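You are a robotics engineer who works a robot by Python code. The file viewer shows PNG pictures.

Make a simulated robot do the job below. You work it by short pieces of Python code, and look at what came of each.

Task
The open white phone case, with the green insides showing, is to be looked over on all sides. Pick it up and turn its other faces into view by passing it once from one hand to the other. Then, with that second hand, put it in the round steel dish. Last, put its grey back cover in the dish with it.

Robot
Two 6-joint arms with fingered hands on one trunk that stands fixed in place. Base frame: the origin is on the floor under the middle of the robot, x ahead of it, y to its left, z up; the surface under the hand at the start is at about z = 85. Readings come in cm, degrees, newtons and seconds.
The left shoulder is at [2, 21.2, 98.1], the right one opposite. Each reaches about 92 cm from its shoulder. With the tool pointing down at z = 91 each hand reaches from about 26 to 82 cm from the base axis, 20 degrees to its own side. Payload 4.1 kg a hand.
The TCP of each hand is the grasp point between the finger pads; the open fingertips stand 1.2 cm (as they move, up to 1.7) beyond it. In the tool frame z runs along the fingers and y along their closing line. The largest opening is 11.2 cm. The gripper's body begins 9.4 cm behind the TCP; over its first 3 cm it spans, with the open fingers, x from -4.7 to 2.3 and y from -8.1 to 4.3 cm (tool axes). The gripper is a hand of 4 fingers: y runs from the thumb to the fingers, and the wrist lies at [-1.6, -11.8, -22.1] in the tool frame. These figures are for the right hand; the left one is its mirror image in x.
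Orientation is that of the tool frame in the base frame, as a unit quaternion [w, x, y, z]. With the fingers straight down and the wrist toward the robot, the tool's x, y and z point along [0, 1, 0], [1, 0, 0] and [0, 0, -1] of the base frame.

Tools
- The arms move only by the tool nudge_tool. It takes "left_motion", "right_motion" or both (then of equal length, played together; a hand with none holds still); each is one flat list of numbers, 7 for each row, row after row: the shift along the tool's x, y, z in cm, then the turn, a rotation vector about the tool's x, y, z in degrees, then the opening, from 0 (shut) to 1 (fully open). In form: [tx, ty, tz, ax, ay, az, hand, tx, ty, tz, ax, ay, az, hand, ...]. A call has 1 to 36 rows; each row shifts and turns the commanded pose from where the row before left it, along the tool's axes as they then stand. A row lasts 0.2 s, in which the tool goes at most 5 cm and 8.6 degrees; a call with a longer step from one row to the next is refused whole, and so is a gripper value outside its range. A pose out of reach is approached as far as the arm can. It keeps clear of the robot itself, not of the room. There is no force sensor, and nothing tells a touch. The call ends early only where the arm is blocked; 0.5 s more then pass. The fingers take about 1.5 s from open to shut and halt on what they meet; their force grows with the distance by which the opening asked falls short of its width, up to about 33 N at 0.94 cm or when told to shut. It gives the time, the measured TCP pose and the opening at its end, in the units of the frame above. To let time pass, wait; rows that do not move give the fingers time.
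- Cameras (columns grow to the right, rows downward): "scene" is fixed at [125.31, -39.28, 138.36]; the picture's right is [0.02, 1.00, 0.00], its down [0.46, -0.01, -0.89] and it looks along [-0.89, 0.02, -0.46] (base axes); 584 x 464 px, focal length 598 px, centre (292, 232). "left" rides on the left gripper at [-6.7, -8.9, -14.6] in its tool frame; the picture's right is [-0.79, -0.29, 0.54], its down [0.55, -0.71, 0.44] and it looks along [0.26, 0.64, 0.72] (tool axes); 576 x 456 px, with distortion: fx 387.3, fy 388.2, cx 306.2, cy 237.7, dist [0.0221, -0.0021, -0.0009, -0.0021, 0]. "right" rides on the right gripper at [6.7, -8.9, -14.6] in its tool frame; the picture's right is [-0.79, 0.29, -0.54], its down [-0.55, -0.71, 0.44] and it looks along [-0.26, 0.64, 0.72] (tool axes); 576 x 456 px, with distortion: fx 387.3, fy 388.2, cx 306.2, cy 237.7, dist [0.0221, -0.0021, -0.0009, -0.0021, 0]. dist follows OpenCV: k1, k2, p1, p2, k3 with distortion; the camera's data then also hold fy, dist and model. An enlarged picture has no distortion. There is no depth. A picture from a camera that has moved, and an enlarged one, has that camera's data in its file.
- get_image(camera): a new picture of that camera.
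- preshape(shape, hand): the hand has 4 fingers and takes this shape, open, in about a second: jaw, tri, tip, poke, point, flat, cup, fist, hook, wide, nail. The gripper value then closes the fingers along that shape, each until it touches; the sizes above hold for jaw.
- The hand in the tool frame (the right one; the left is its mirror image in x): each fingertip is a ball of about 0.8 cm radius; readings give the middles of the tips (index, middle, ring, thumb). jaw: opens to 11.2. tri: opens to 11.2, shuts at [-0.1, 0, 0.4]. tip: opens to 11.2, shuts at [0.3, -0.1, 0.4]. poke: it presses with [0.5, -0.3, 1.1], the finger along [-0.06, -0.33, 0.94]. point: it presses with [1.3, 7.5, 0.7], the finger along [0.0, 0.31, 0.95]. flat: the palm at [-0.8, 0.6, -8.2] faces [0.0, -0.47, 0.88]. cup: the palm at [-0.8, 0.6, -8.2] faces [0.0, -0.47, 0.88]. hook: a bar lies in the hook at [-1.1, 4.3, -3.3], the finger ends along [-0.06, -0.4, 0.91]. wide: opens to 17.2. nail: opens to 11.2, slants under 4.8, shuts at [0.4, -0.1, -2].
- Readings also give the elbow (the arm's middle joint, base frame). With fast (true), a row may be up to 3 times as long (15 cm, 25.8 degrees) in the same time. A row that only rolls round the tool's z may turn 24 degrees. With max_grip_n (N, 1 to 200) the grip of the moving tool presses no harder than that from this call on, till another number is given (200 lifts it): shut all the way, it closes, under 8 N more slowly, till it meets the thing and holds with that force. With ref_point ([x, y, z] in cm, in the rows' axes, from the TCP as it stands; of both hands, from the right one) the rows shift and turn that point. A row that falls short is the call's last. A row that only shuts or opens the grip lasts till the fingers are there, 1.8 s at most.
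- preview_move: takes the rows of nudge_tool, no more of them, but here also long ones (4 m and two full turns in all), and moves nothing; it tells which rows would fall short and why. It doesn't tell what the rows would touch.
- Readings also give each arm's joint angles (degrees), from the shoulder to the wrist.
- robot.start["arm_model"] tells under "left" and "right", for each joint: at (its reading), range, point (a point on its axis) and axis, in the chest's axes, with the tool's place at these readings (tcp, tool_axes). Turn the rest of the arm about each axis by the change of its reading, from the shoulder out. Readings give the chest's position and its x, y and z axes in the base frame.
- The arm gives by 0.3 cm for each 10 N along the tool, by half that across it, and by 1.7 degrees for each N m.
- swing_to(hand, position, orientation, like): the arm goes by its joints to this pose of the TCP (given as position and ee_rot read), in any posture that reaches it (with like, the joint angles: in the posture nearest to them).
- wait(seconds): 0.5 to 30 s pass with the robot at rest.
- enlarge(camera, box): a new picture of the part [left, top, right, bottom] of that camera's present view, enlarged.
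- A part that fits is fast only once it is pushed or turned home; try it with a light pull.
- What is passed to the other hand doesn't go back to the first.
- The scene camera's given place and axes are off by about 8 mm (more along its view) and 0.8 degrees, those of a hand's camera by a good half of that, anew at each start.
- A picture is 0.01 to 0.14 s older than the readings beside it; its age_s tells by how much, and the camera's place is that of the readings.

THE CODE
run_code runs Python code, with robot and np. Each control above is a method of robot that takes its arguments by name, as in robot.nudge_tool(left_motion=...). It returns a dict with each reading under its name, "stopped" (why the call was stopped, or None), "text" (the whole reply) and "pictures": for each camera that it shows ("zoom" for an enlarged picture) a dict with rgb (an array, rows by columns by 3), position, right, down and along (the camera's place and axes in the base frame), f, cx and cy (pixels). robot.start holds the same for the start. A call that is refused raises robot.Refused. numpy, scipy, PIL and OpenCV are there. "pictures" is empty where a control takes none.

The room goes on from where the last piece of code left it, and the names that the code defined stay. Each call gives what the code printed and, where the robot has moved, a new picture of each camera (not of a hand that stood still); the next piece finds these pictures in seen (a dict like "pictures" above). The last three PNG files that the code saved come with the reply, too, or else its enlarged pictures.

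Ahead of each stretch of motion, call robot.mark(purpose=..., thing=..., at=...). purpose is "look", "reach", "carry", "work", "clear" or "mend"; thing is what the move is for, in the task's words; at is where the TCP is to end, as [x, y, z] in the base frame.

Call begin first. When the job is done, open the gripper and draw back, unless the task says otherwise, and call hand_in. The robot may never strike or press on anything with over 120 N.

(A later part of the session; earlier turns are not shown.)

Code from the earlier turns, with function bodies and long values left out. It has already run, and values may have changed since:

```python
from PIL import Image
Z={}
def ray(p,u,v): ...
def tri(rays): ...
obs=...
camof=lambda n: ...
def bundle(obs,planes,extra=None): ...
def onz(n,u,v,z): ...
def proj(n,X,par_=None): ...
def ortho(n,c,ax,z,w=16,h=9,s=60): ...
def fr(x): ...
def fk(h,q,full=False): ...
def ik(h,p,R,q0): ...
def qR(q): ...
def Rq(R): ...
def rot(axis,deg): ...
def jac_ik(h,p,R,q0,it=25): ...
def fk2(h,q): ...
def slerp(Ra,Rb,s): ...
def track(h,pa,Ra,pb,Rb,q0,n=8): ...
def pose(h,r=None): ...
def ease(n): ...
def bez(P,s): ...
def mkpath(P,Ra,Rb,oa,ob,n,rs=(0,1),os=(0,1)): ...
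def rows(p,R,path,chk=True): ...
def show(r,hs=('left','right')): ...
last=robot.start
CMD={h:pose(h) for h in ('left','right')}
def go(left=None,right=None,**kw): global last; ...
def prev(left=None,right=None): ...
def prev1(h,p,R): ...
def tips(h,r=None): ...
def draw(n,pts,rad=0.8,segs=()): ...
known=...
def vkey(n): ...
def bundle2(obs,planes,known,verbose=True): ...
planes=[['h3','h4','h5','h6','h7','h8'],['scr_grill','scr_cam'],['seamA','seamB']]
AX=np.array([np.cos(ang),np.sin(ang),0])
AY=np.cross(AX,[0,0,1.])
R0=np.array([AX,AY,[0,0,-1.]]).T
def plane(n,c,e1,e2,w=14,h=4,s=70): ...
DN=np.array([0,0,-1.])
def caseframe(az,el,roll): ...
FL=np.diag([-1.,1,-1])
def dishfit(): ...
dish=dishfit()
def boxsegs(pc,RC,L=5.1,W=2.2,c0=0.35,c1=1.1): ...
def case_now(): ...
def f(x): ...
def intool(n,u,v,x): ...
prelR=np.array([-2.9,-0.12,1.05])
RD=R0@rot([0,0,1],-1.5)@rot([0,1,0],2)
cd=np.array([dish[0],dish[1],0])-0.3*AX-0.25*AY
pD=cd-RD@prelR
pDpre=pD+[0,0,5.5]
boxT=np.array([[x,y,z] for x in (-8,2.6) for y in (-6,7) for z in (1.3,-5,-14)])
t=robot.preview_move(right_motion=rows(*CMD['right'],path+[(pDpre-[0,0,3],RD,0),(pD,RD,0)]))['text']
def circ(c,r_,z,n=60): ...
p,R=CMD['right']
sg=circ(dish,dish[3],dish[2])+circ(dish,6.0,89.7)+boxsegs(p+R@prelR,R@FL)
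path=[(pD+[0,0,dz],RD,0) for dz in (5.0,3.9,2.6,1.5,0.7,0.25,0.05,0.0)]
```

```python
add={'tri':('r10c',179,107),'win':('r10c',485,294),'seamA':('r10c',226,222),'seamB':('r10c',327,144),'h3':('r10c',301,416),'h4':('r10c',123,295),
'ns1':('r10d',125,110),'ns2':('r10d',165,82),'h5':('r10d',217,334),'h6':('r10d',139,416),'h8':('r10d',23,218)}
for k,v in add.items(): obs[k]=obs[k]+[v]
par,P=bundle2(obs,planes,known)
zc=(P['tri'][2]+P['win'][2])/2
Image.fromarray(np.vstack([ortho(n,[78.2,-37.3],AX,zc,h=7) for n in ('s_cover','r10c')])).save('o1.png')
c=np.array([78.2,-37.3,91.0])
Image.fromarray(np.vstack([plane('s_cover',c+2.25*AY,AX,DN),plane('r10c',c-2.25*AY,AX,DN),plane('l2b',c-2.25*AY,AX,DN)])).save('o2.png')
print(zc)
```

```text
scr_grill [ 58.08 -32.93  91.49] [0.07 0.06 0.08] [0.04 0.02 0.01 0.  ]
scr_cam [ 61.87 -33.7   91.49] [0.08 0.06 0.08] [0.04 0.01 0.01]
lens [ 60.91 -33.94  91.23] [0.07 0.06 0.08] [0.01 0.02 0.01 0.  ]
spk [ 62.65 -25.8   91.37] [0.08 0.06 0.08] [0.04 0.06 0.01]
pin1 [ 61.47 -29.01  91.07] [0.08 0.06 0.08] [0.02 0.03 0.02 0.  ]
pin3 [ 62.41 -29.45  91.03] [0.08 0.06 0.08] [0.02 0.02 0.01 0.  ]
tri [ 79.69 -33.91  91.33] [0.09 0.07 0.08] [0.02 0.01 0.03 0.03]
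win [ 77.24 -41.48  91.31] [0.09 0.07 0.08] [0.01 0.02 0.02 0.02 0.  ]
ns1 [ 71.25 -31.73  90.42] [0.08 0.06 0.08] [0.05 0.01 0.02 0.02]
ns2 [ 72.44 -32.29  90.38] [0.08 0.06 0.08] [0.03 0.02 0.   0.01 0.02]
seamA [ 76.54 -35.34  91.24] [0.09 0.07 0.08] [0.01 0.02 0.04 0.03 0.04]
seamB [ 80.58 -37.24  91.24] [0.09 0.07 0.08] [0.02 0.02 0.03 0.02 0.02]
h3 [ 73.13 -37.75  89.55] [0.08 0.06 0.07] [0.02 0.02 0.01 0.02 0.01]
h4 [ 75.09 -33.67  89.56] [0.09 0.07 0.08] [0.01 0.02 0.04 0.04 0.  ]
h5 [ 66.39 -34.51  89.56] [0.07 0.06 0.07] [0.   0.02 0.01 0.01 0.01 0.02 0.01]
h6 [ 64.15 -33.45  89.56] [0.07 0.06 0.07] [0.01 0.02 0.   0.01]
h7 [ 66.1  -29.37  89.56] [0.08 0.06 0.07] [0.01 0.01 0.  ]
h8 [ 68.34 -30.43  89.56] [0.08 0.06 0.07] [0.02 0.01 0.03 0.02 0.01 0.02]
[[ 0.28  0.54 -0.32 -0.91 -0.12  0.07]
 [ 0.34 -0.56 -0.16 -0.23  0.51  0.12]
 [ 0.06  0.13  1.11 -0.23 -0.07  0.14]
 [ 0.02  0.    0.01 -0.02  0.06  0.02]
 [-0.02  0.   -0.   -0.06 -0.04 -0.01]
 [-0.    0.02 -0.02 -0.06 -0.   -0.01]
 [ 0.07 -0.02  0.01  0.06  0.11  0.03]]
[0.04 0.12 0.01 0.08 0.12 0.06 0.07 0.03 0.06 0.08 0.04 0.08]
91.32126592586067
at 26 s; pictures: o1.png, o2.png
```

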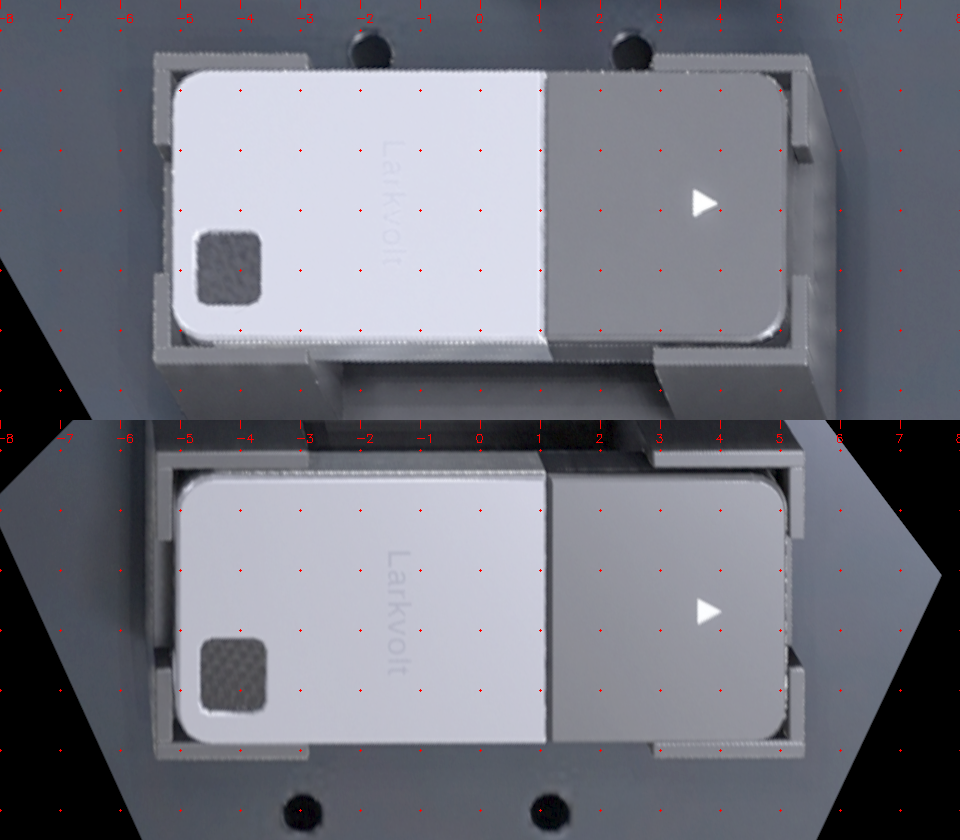

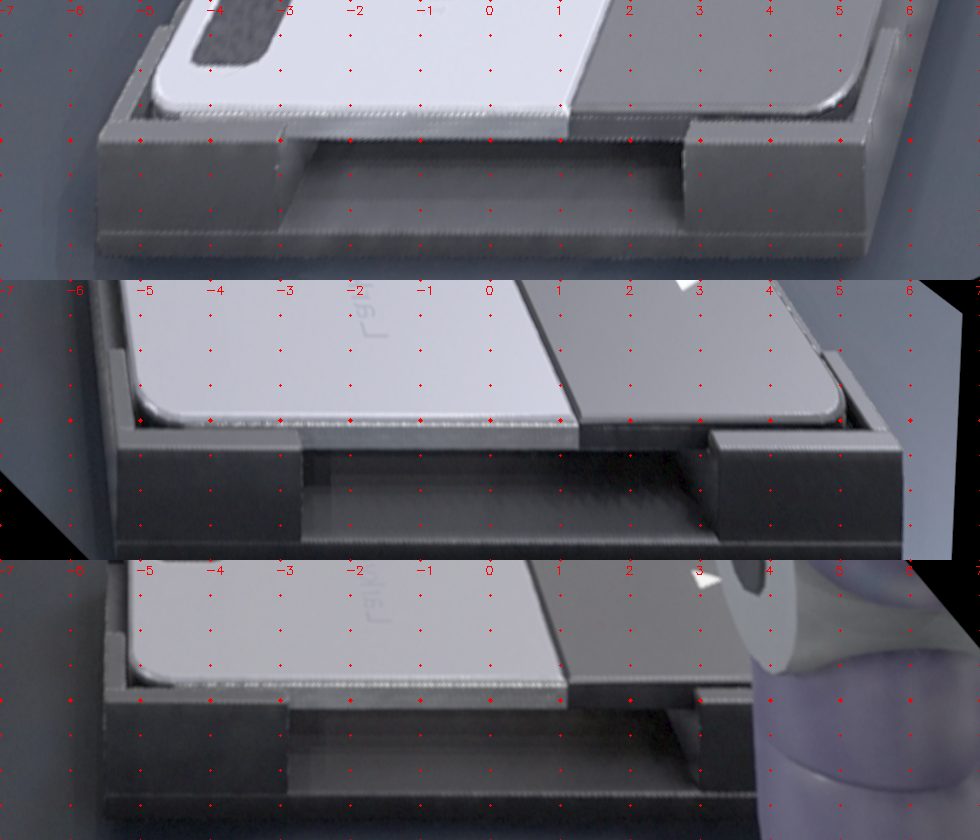

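```python
pD2=pD-[0,0,0.12]
robot.mark(purpose='clear',thing='open white phone case (let go in the dish)',at=[float(x) for x in pD2])
go(right=[(pD2,RD,0.0),(pD2,RD,0.5)])
Z['r12']=robot.enlarge(camera='right',box=[120,170,480,456])['pictures']['zoom']
Z['s12']=robot.enlarge(camera='scene',box=[170,240,305,350])['pictures']['zoom']
cover_c=np.array([78.06,-37.24,91.07])
for phi,th,dz in [(3,-3,0),(3,-3,.8),(3.5,-3,.8),(4,-3,.8),(7,-3,4)]:
    R=R0@rot([1,0,0],-phi)@rot([0,1,0],-th);p=cover_c+0.15*AY+[0,0,.4+dz]
    q,e=ik('right',p,R,[0,60,0,40,-40,45,35]);print(phi,th,dz,q,round(e,2),prev1('right',p,R))
```

```text
t 27.2 stopped None
right [60.07, -43.21, 91.13] [-0.008, 0.841, 0.541, 0.016] w 5.73 [[0.96, 3.56, 0.43], [-1.11, 3.86, 0.49], [-2.66, -2.14, -4.74], [-0.01, -3.68, 0.3]] [13.6, 27.4, 0.0, 102.3, -74.2, 20.6, 70.1]
 err [-0.25  0.    0.2 ] [-0.06 -0.22 -0.4 ]
3 -3 0 [  2.12  63.04   0.    32.77 -39.19  47.43  34.86] 0.0 every row is in reach
3 -3 0.8 [  1.77  64.26   0.    28.27 -37.62  50.21  32.52] 0.0 every row is in reach
3.5 -3 0.8 [  1.86  62.29   0.    33.25 -39.56  47.38  35.13] 0.0 every row is in reach
4 -3 0.8 [  1.94  60.93   0.    36.79 -41.25  45.25  37.24] 0.0 every row is in reach
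7 -3 4 [  1.07  56.6    0.    42.53 -45.42  42.44  41.32] 0.0 every row is in reach
at 27 s; pictures: scene, right, 088_zoom.png, 089_zoom.png
```

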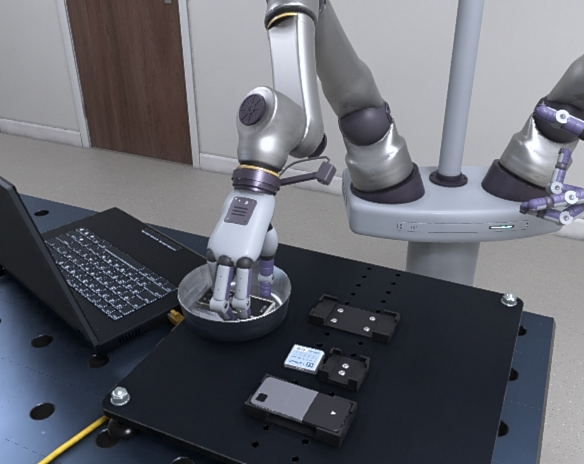

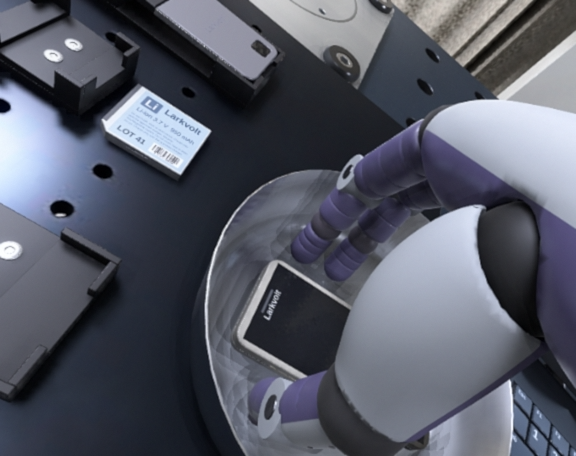

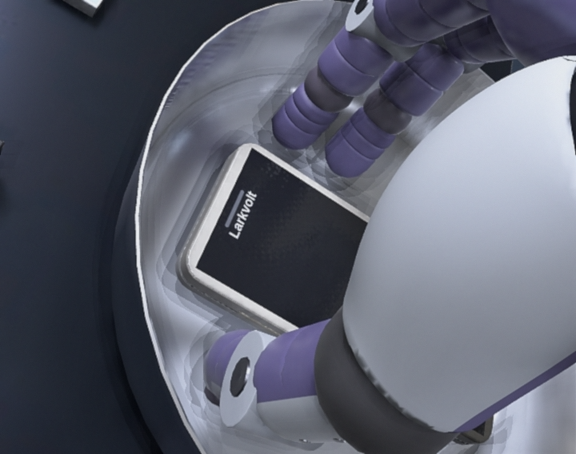

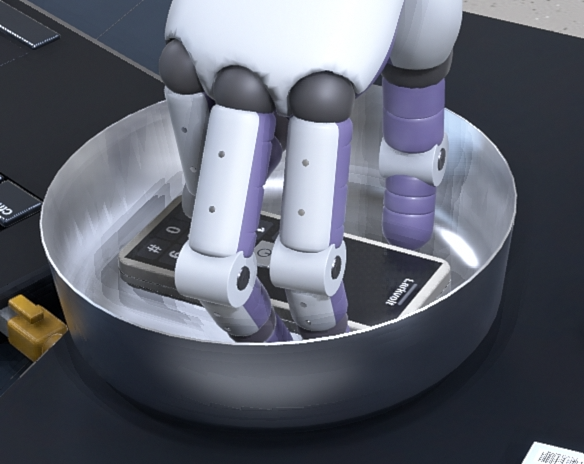

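```python
RCg=R0@rot([1,0,0],-3.3)@rot([0,1,0],-2)
RCpre=R0@rot([1,0,0],-7)@rot([0,1,0],-2)
pCg=cover_c+0.15*AY+[0,0,.40]
pCpre=pCg-RCpre[:,2]*3.5
p,R=CMD['right']
up=[(p+[0,0,dz],R,0.5) for dz in (0.6,1.9,3.6)]
a=up[-1][0]
ss=[0.1,0.21,0.33,0.46,0.59,0.71,0.82,0.91,0.97,1.0]
path=up+[(bez([a,a+[0,0,6.5],pCpre+[-6,-2,5.5],pCpre],s),slerp(R,RCpre,s),0.5+0.03*s) for s in ss]
for a_,A,_ in path:
    T=a_+np.array([[1,3.7,.5],[-1.1,3.8,.5],[0,-3.8,.3],[0,-4.8,-2.1]])@A.T
    print(a_,np.hypot(*(T[:,:2]-dish[:2]).T),T[:,2]-0.8)
t=robot.preview_move(right_motion=rows(*CMD['right'],path+[(pCg,RCg,0.53)]))['text'];print(t)
```

```text
[ 60.32 -43.21  91.53] [5.05 3.95 4.71 5.53] [90.27 90.19 90.43 92.83]
[ 60.32 -43.21  92.83] [5.05 3.95 4.71 5.53] [91.57 91.49 91.73 94.13]
[ 60.32 -43.21  94.53] [5.05 3.95 4.71 5.53] [93.27 93.19 93.43 95.83]
[ 60.65 -43.09  96.27] [5.4  4.28 4.64 5.46] [95.04 94.99 95.12 97.51]
[ 61.69 -42.71  97.71] [6.5  5.32 4.62 5.32] [96.52 96.48 96.51 98.88]
[ 63.48 -42.07  98.73] [8.4  7.16 5.16 5.57] [97.59 97.57 97.48 99.83]
[ 65.98 -41.17  99.21] [11.06  9.77  6.81  6.84] [ 98.12  98.12  97.9  100.24]
[ 68.86 -40.14  99.08] [14.11 12.79  9.31  9.08] [ 98.04  98.06  97.71 100.03]
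[ 71.66 -39.15  98.43] [17.07 15.73 11.98 11.61] [97.44 97.48 97.01 99.31]
[ 74.18 -38.27  97.42] [19.74 18.38 14.49 14.03] [96.47 96.53 95.94 98.23]
[ 76.12 -37.6   96.31] [21.78 20.42 16.45 15.94] [95.39 95.46 94.79 97.06]
[ 77.31 -37.2   95.42] [23.03 21.67 17.66 17.13] [94.53 94.61 93.88 96.14]
[ 77.86 -37.01  94.94] [23.61 22.25 18.22 17.68] [94.06 94.15 93.38 95.64]
every row is in reach
right fingertips at the last pose, as now bent (base frame): [[81.7, -38.1, 91.3], [81.0, -40.0, 91.4], [74.8, -38.6, 96.2], [74.8, -35.8, 91.0]]
at 27 s; pictures: scene
```

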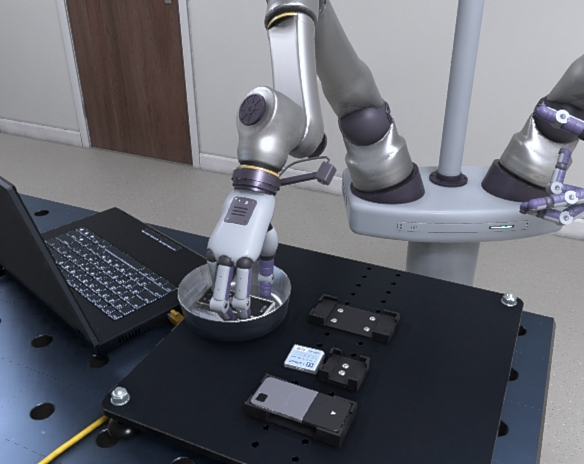

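```python
robot.mark(purpose='reach',thing='grey back cover',at=[float(x) for x in pCg])
go(right=path)
Z['r13']=robot.enlarge(camera='right',box=[140,170,480,456])['pictures']['zoom']
Z['s13']=robot.enlarge(camera='scene',box=[230,335,380,455])['pictures']['zoom']
Z['s13d']=robot.enlarge(camera='scene',box=[170,240,305,350])['pictures']['zoom']
cb=lambda pc,RC: boxsegs(pc,RC,5.1,2.25,-0.25,0.22)
Image.fromarray(np.hstack([draw(n,tips('right'),segs=cb(cover_c,R0))[:454,:576] for n in ('r13','s13')]+[Z['s13d']['rgb'][:454]])).save('t.png')
```

```text
t 30.3 stopped None
right [77.61, -37.15, 95.0] [0.06, 0.846, 0.53, 0.016] w 5.85 [[0.91, 3.72, 0.43], [-1.16, 3.72, 0.43], [-2.78, -2.23, -4.64], [0.03, -3.82, 0.32]] [0.0, 56.8, 0.0, 44.8, -52.0, 44.5, 45.0]
 err [-0.25 -0.14  0.06] [-0.01  0.23 -0.16]
at 30 s; pictures: scene, right, t.png
```

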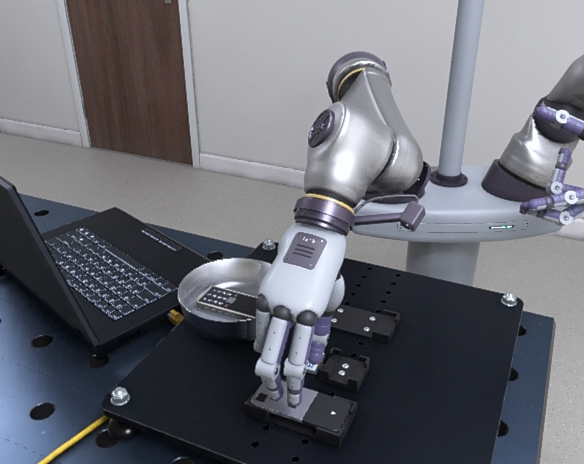

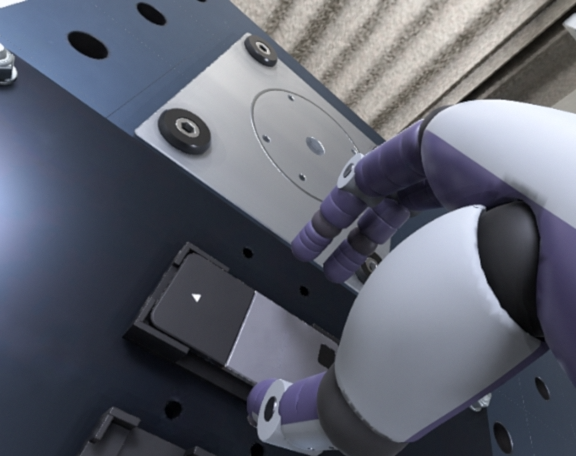

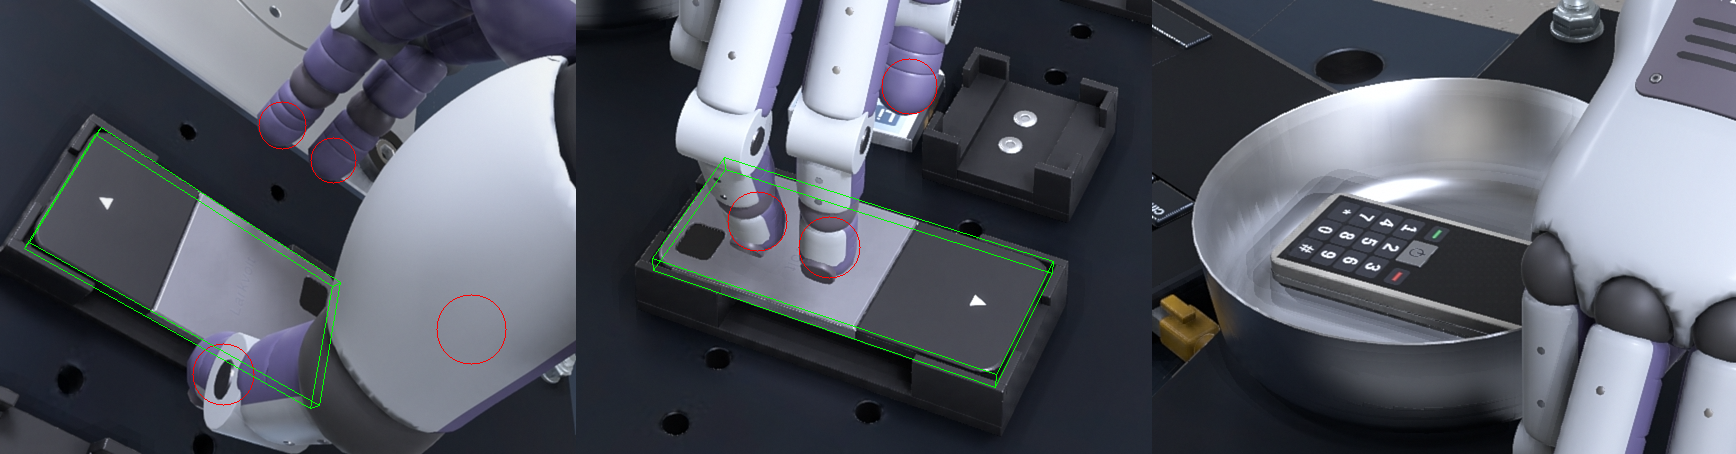

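```python
RCg=R0@rot([1,0,0],-3.0)@rot([0,1,0],-1.5)
pCg=cover_c+0.2*AY+[0,0,.28]
p,R=CMD['right']
path=mkpath([p,pCg+[-.05,0,1.8],pCg],R,RCg,0.53,0.53,5)
t=robot.preview_move(right_motion=rows(*CMD['right'],path+[(pCg+[0,0,.7],RCg,0.53)]))['text'];print(t)
if 'every row is in reach' in t:
    robot.mark(purpose='reach',thing='grey back cover',at=[float(x) for x in pCg])
    go(right=path)
    print((tips('right')-cover_c)@R0)
    Z['r14']=robot.enlarge(camera='right',box=[140,170,480,456])['pictures']['zoom']
    Z['s14']=robot.enlarge(camera='scene',box=[240,355,360,450])['pictures']['zoom']
    Image.fromarray(np.hstack([draw(n,tips('right'),segs=cb(cover_c,R0))[:454,:576] for n in ('r14','s14')])).save('t.png')
```

```text
every row is in reach
right fingertips at the last pose, as now bent (base frame): [[81.9, -38.2, 91.9], [81.0, -40.0, 91.9], [74.8, -38.7, 96.6], [74.7, -35.8, 91.6]]
t 31.8 stopped None
right [78.02, -37.39, 91.16] [0.029, 0.846, 0.532, 0.005] w 5.85 [[0.91, 3.72, 0.43], [-1.16, 3.72, 0.43], [-2.78, -2.23, -4.64], [0.03, -3.82, 0.32]] [1.1, 65.9, 0.0, 27.9, -42.4, 51.5, 34.2]
 err [-0.22 -0.06 -0.19] [ 0.14 -0.2  -0.03]
[[ 0.75  3.77  0.16]
 [-1.32  3.76  0.11]
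 [-2.83 -2.46 -4.66]
 [-0.13 -3.77  0.44]]
at 32 s; pictures: scene, right, t.png
```

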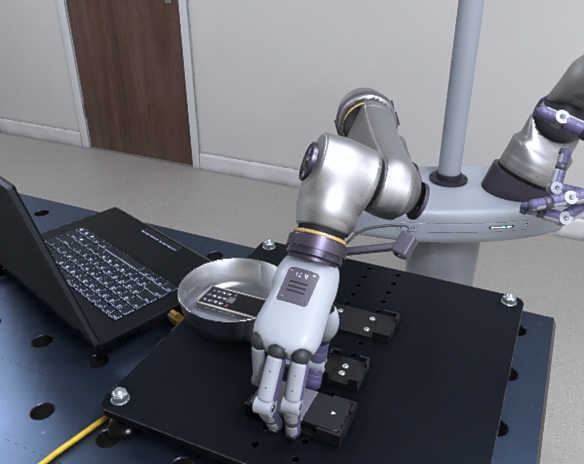

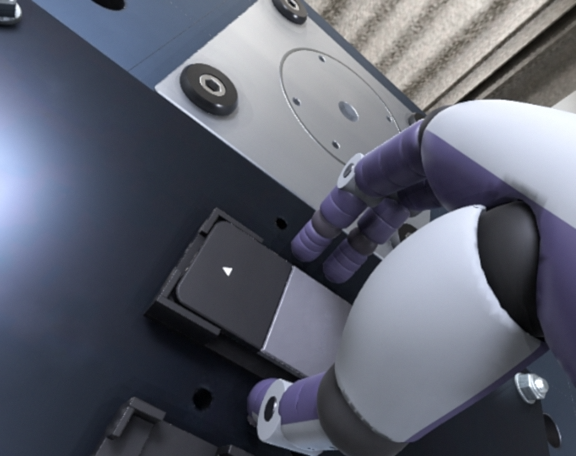

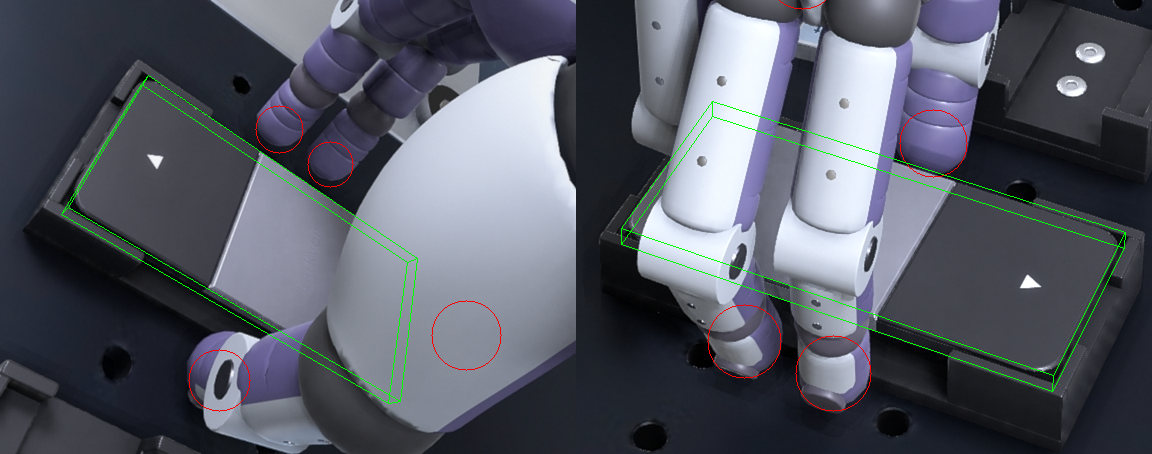

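```python
pCg2=pCg+[0,0,0.1]
go(right=[(pCg2,RCg,0.47),(pCg2,RCg,0.0)],max_grip_n=8)
print((tips('right')-cover_c)@R0)
Z['r15']=robot.enlarge(camera='right',box=[140,170,480,456])['pictures']['zoom']
Z['s15']=robot.enlarge(camera='scene',box=[240,355,360,450])['pictures']['zoom']
Image.fromarray(np.hstack([draw(n,tips('right'),segs=cb(cover_c,R0))[:454,:576] for n in ('r15','s15')])).save('t.png')
```

```text
t 33.3 stopped None
right [78.08, -37.41, 91.38] [0.029, 0.846, 0.532, 0.005] w 4.05 [[0.96, 2.78, 0.51], [-1.06, 2.88, 0.36], [-2.7, -2.27, -4.76], [0.01, -3.01, 0.28]] [1.1, 66.0, 0.0, 27.5, -42.3, 51.8, 33.9]
 err [-0.16 -0.08 -0.07] [ 0.14 -0.2  -0.03]
[[ 0.8   2.9   0.07]
 [-1.21  2.98 -0.13]
 [-2.74 -2.44 -5.  ]
 [-0.14 -2.9   0.13]]
at 33 s; pictures: scene, right, t.png
```

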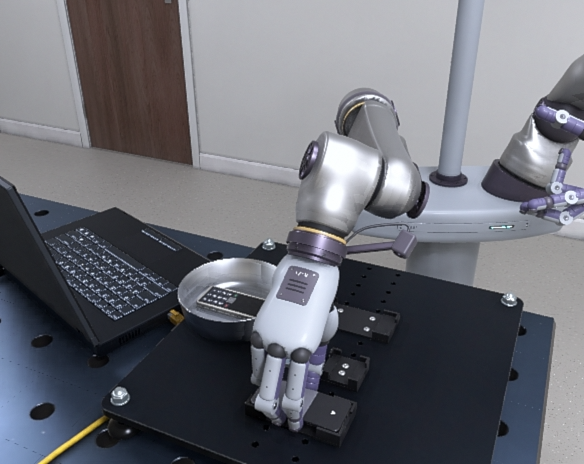

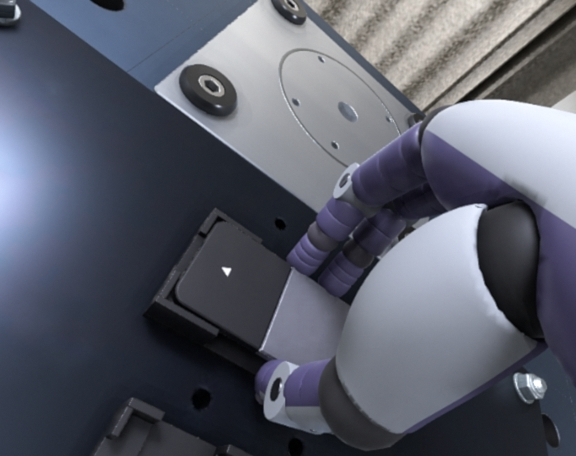

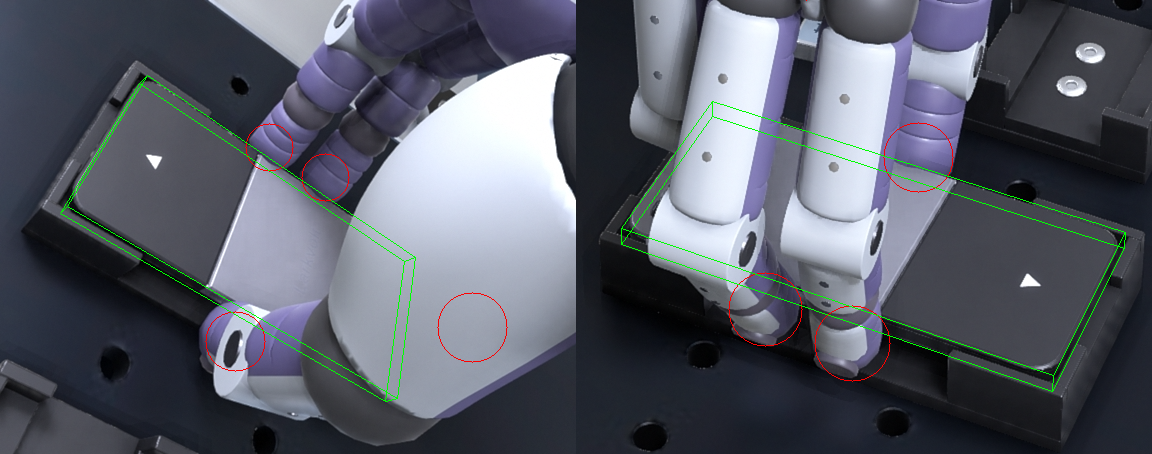

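```python
p,R=CMD['right']
pg_c,Rg_c=pose('right')
R1=R0@rot([1,0,0],-4.5)@rot([0,1,0],-1.5)
p1=p+[-3.0,-1.0,5.0]
path=[(p+[0,0,.3],R,0),(p+[-.02,0,.8],R,0),(p+[-.4,-.1,1.8],slerp(R,R1,.4),0),(p+[-1.3,-.4,3.2],slerp(R,R1,.8),0),(p+[-2.4,-.8,4.4],R1,0),(p1,R1,0)]
t=robot.preview_move(right_motion=rows(*CMD['right'],path))['text'];print(t)
if 'every row is in reach' in t:
    robot.mark(purpose='carry',thing='grey back cover',at=[float(x) for x in p1])
    go(right=path)
    Z['r16']=robot.enlarge(camera='right',box=[140,170,480,456])['pictures']['zoom']
    Z['s16']=robot.enlarge(camera='scene',box=[220,300,370,420])['pictures']['zoom']
    Z['s16d']=robot.enlarge(camera='scene',box=[170,240,305,350])['pictures']['zoom']
    crel=Rg_c.T@(cover_c-pg_c);cRrel=Rg_c.T@R0;print(crel)
    p,R=pose('right')
    Image.fromarray(np.hstack([draw(n,tips('right'),segs=cb(p+R@crel,R@cRrel))[:454,:576] for n in ('r16','s16')])).save('t.png')
```

```text
every row is in reach
right fingertips at the last pose, as now bent (base frame): [[78.1, -38.8, 96.3], [77.2, -40.6, 96.3], [71.6, -39.6, 101.2], [72.5, -37.1, 96.0]]
t 35.2 stopped None
right [75.09, -38.25, 96.4] [0.038, 0.846, 0.531, 0.011] w 4.03 [[0.96, 2.78, 0.51], [-1.06, 2.88, 0.36], [-2.83, -2.36, -6.19], [0.01, -2.9, 0.38]] [0.7, 51.2, 0.0, 51.3, -49.5, 44.8, 43.7]
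 err [-0.15  0.08 -0.05] [ 0.28  0.02 -0.1 ]
[ 0.15 -0.11  0.3 ]
at 35 s; pictures: scene, right, t.png
```

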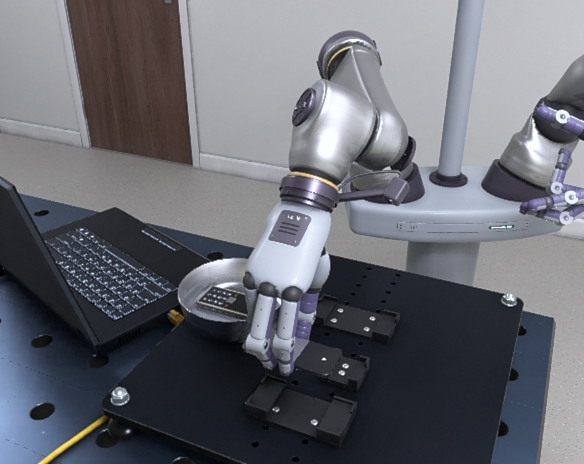

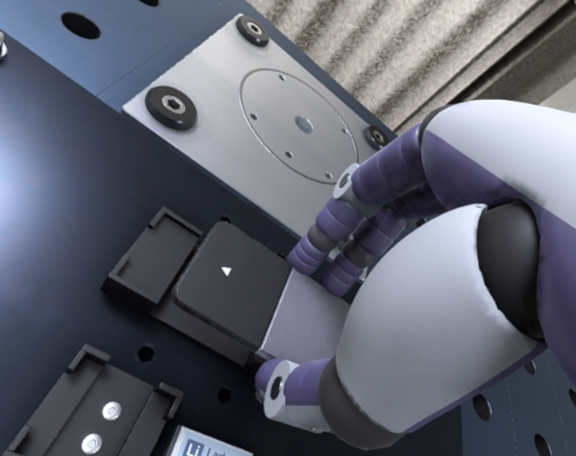

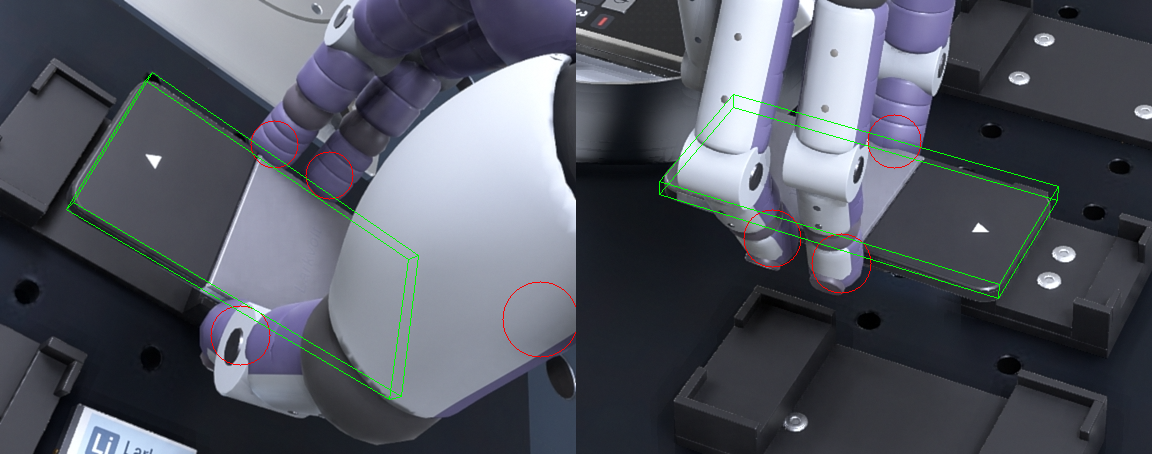

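```python
cd0=np.array([dish[0],dish[1],0])
Image.fromarray(np.vstack([ortho(n,cd0,AX,90.9,h=7) for n in ('s13d','s12','r12')])).save('o1.png')
```

```text
at 35 s; pictures: o1.png
```

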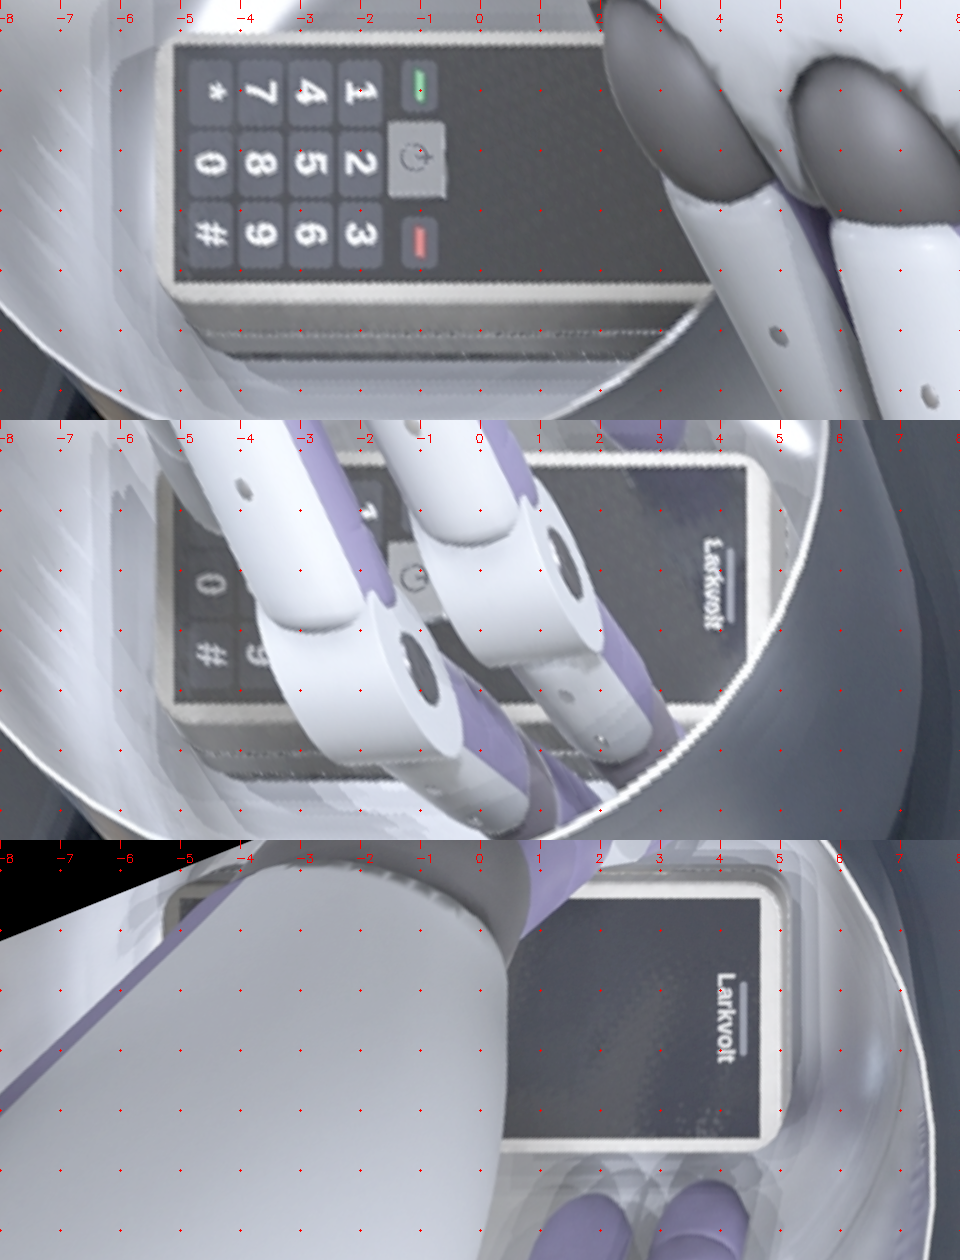

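```python
ct=cd0-0.15*AX-0.58*AY+[0,0,91.02+0.22+0.2]
RF=rot([0,0,1],4)@RCg
pF=ct-RF@crel+[0.12,0,0]
p,R=CMD['right']
a=pF+[0,0,4.6]
ss=[0.04,0.14,0.28,0.43,0.58,0.72,0.85,0.94,1.0]
path=[(bez([p,p+[-4,-1.5,2.2],a+[0,0,3.0],a],s),slerp(R,RF,s),0) for s in ss]+[(pF+[0,0,dz],RF,0) for dz in (3.4,2.2,1.2,0.55,0.15,0)]
cv=np.array([[x,y,0.6] for x in (-5.1,5.1) for y in (-2.3,2.3)]+[[1,2.8,1.3],[-1,2.8,1.3],[0,-3,1.2]])
for a_,A,_ in path:
    T=a_+cv@A.T;print(a_,np.hypot(*(T[:,:2]-dish[:2]).T).max().round(1),T[:,2].min().round(1))
t=robot.preview_move(right_motion=rows(*CMD['right'],path))['text'];print(t)
if 'every row is in reach' in t:
    robot.mark(purpose='carry',thing='grey back cover (into the round steel dish)',at=[float(x) for x in pF])
    go(right=path)
    Z['r17']=robot.enlarge(camera='right',box=[100,150,480,456])['pictures']['zoom']
    Z['s17']=robot.enlarge(camera='scene',box=[170,240,305,350])['pictures']['zoom']
```

```text
[ 74.72 -38.53  96.71] 22.3 95.3
[ 73.13 -39.18  97.28] 20.6 95.9
[ 70.38 -40.38  97.9 ] 17.6 96.5
[ 67.12 -41.86  98.28] 14.1 96.9
[ 63.94 -43.33  98.34] 10.6 96.9
[ 61.4  -44.51  98.05] 7.8 96.7
[ 59.72 -45.3   97.46] 6.0 96.1
[ 59.09 -45.6   96.85] 5.8 95.5
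[ 58.96 -45.66  96.35] 5.9 95.0
[ 58.96 -45.66  95.15] 5.9 93.8
[ 58.96 -45.66  93.95] 5.9 92.6
[ 58.96 -45.66  92.95] 5.9 91.6
[ 58.96 -45.66  92.3 ] 5.9 90.9
[ 58.96 -45.66  91.9 ] 5.9 90.5
[ 58.96 -45.66  91.75] 5.9 90.4
every row is in reach
right fingertips at the last pose, as now bent (base frame): [[61.8, -45.9, 91.4], [61.0, -47.8, 91.6], [55.3, -47.1, 97.9], [56.2, -44.6, 91.4]]
t 38.3 stopped None
right [58.76, -45.61, 91.75] [0.028, 0.827, 0.561, 0.001] w 4.02 [[0.96, 2.78, 0.51], [-1.06, 2.88, 0.36], [-2.83, -2.36, -6.19], [0.01, -2.9, 0.38]] [17.1, 24.8, 0.0, 105.8, -86.4, 18.3, 75.2]
 err [-0.2   0.05 -0.  ] [-0.09  0.34 -0.07]
at 38 s; pictures: scene, right, 120_zoom.png, 121_zoom.png
```

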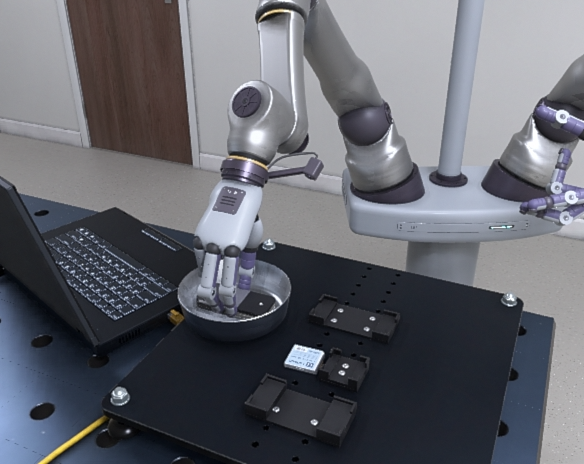

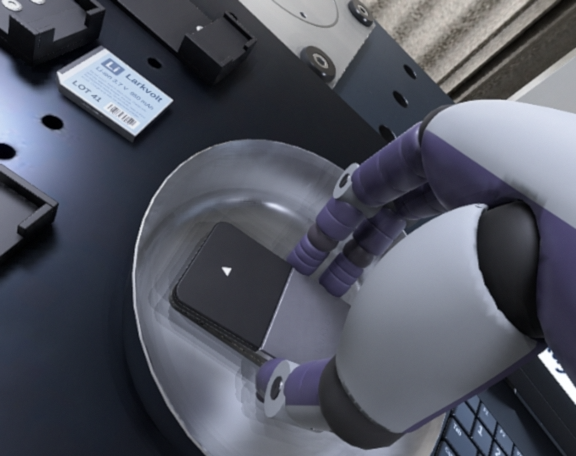

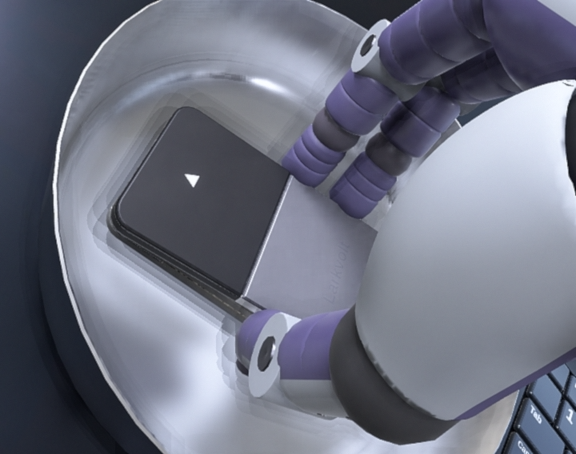

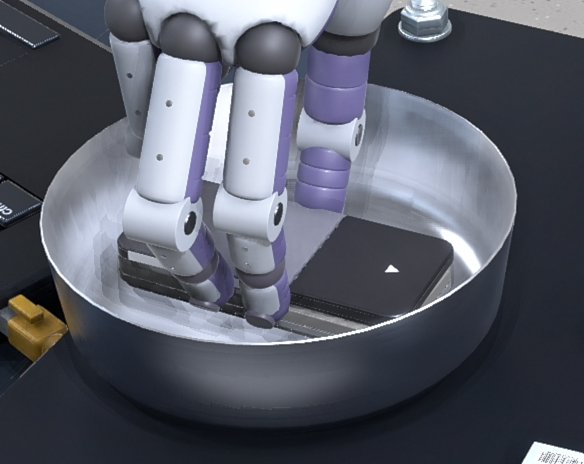

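```python
pF2=pF-[0,0,0.14]
robot.mark(purpose='clear',thing='grey back cover (let go in the dish)',at=[float(x) for x in pF2])
go(right=[(pF2,RF,0.0),(pF2,RF,0.52)])
Z['r18']=robot.enlarge(camera='right',box=[100,150,480,456])['pictures']['zoom']
Z['s18']=robot.enlarge(camera='scene',box=[170,240,305,350])['pictures']['zoom']
```

```text
t 40.0 stopped None
right [58.84, -45.68, 91.76] [0.027, 0.827, 0.561, 0.001] w 5.79 [[0.89, 3.69, 0.53], [-1.09, 3.76, 0.44], [-2.68, -2.24, -4.62], [0.01, -3.76, 0.38]] [17.2, 24.9, 0.0, 105.9, -87.2, 18.1, 76.0]
 err [-0.12 -0.02  0.15] [ 0.    0.4  -0.07]
at 40 s; pictures: scene, right, 124_zoom.png, 125_zoom.png
```

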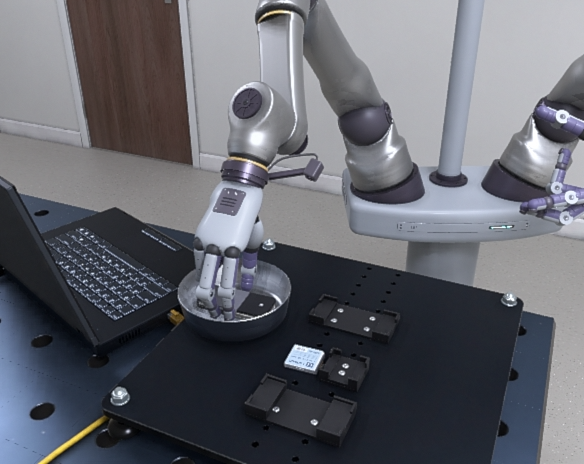

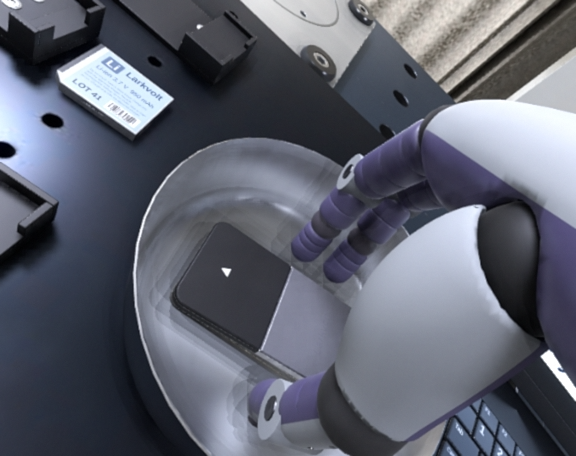

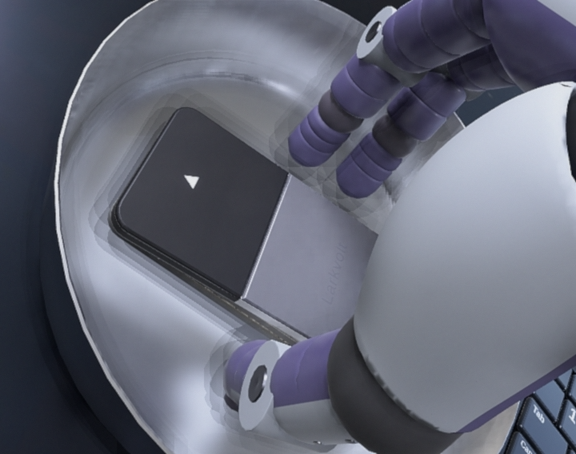

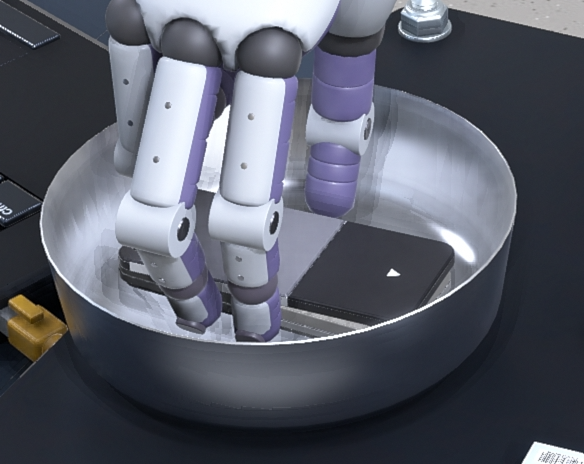

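```python
p,R=CMD['right']
offs=[(0,0,.6),(0,0,2.0),(0,0,4.0),(-.2,0,6.5),(-.9,0,9.3),(-2,0,12),(-3.3,0,14.3),(-4.4,0,15.8),(-5,0,16.5)]
ops=[.52,.52,.52,.56,.68,.8,.9,1,1]
path=[(p+np.array(d),R,o) for d,o in zip(offs,ops)]
t=robot.preview_move(right_motion=rows(*CMD['right'],path))['text'];print(t)
if 'every row is in reach' in t:
    robot.mark(purpose='clear',thing='round steel dish (draw the hand back)',at=[float(x) for x in path[-1][0]])
    go(right=path)
    Z['s19']=robot.enlarge(camera='scene',box=[165,240,305,350])['pictures']['zoom']
    Z['s19b']=robot.enlarge(camera='scene',box=[230,280,420,455])['pictures']['zoom']
    show(last,['left'])
```

```text
every row is in reach
right fingertips at the last pose, as now bent (base frame): [[57.6, -46.3, 107.8], [56.9, -48.1, 108.0], [50.6, -47.2, 112.7], [50.3, -44.3, 107.7]]
t 42.2 stopped None
right [53.77, -45.73, 108.28] [0.029, 0.827, 0.561, 0.002] w 10.64 [[1.21, 6.2, 0.35], [-1.08, 6.27, 0.48], [-2.69, -2.25, -4.52], [0.02, -6.4, 0.14]] [5.8, 11.4, 0.0, 91.9, -43.5, 40.2, 33.3]
 err [-0.19 -0.07  0.17] [-0.12  0.18 -0.06]
t 42.2 stopped None
left [53.02, -5.27, 109.01] [-0.185, -0.228, -0.617, 0.73] w 10.75 [[-1.18, 6.33, 0.36], [1.05, 6.33, 0.54], [2.71, -2.22, -4.54], [0.04, -6.42, 0.25]] [-14.2, 31.3, 0.0, 88.1, 58.7, 46.5, 42.1]
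at 42 s; pictures: scene, right, 129_zoom.png, 130_zoom.png
```

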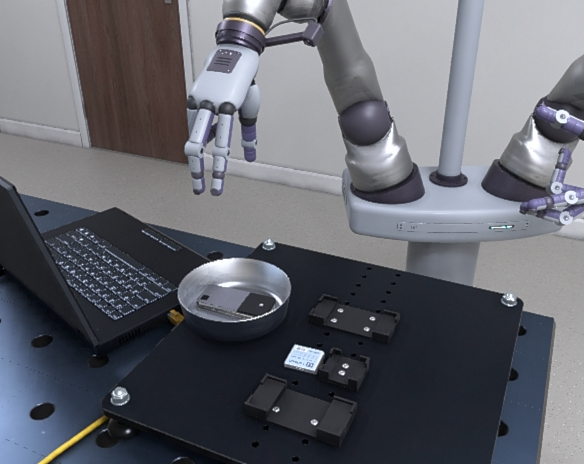

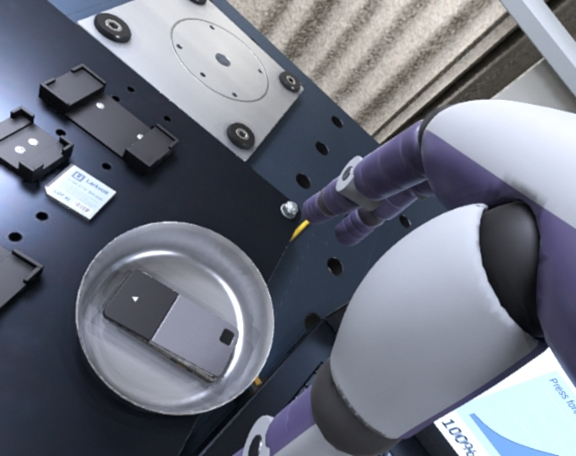

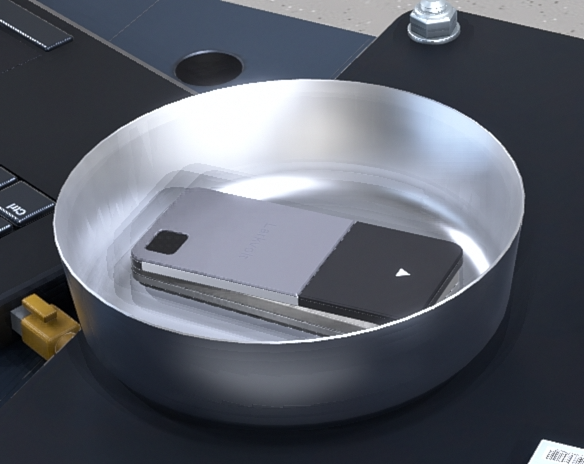

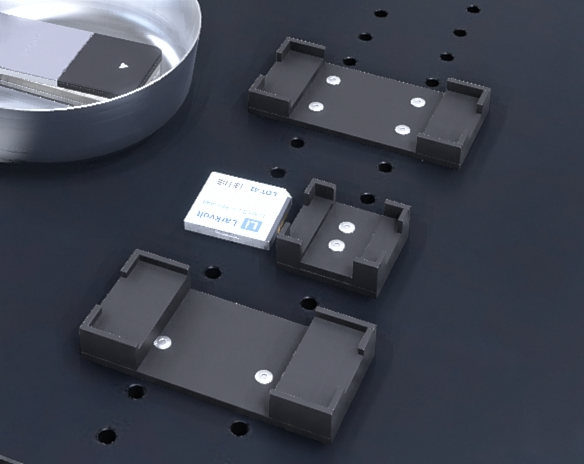

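Request:
hand_in()

```text
Handed in.
```

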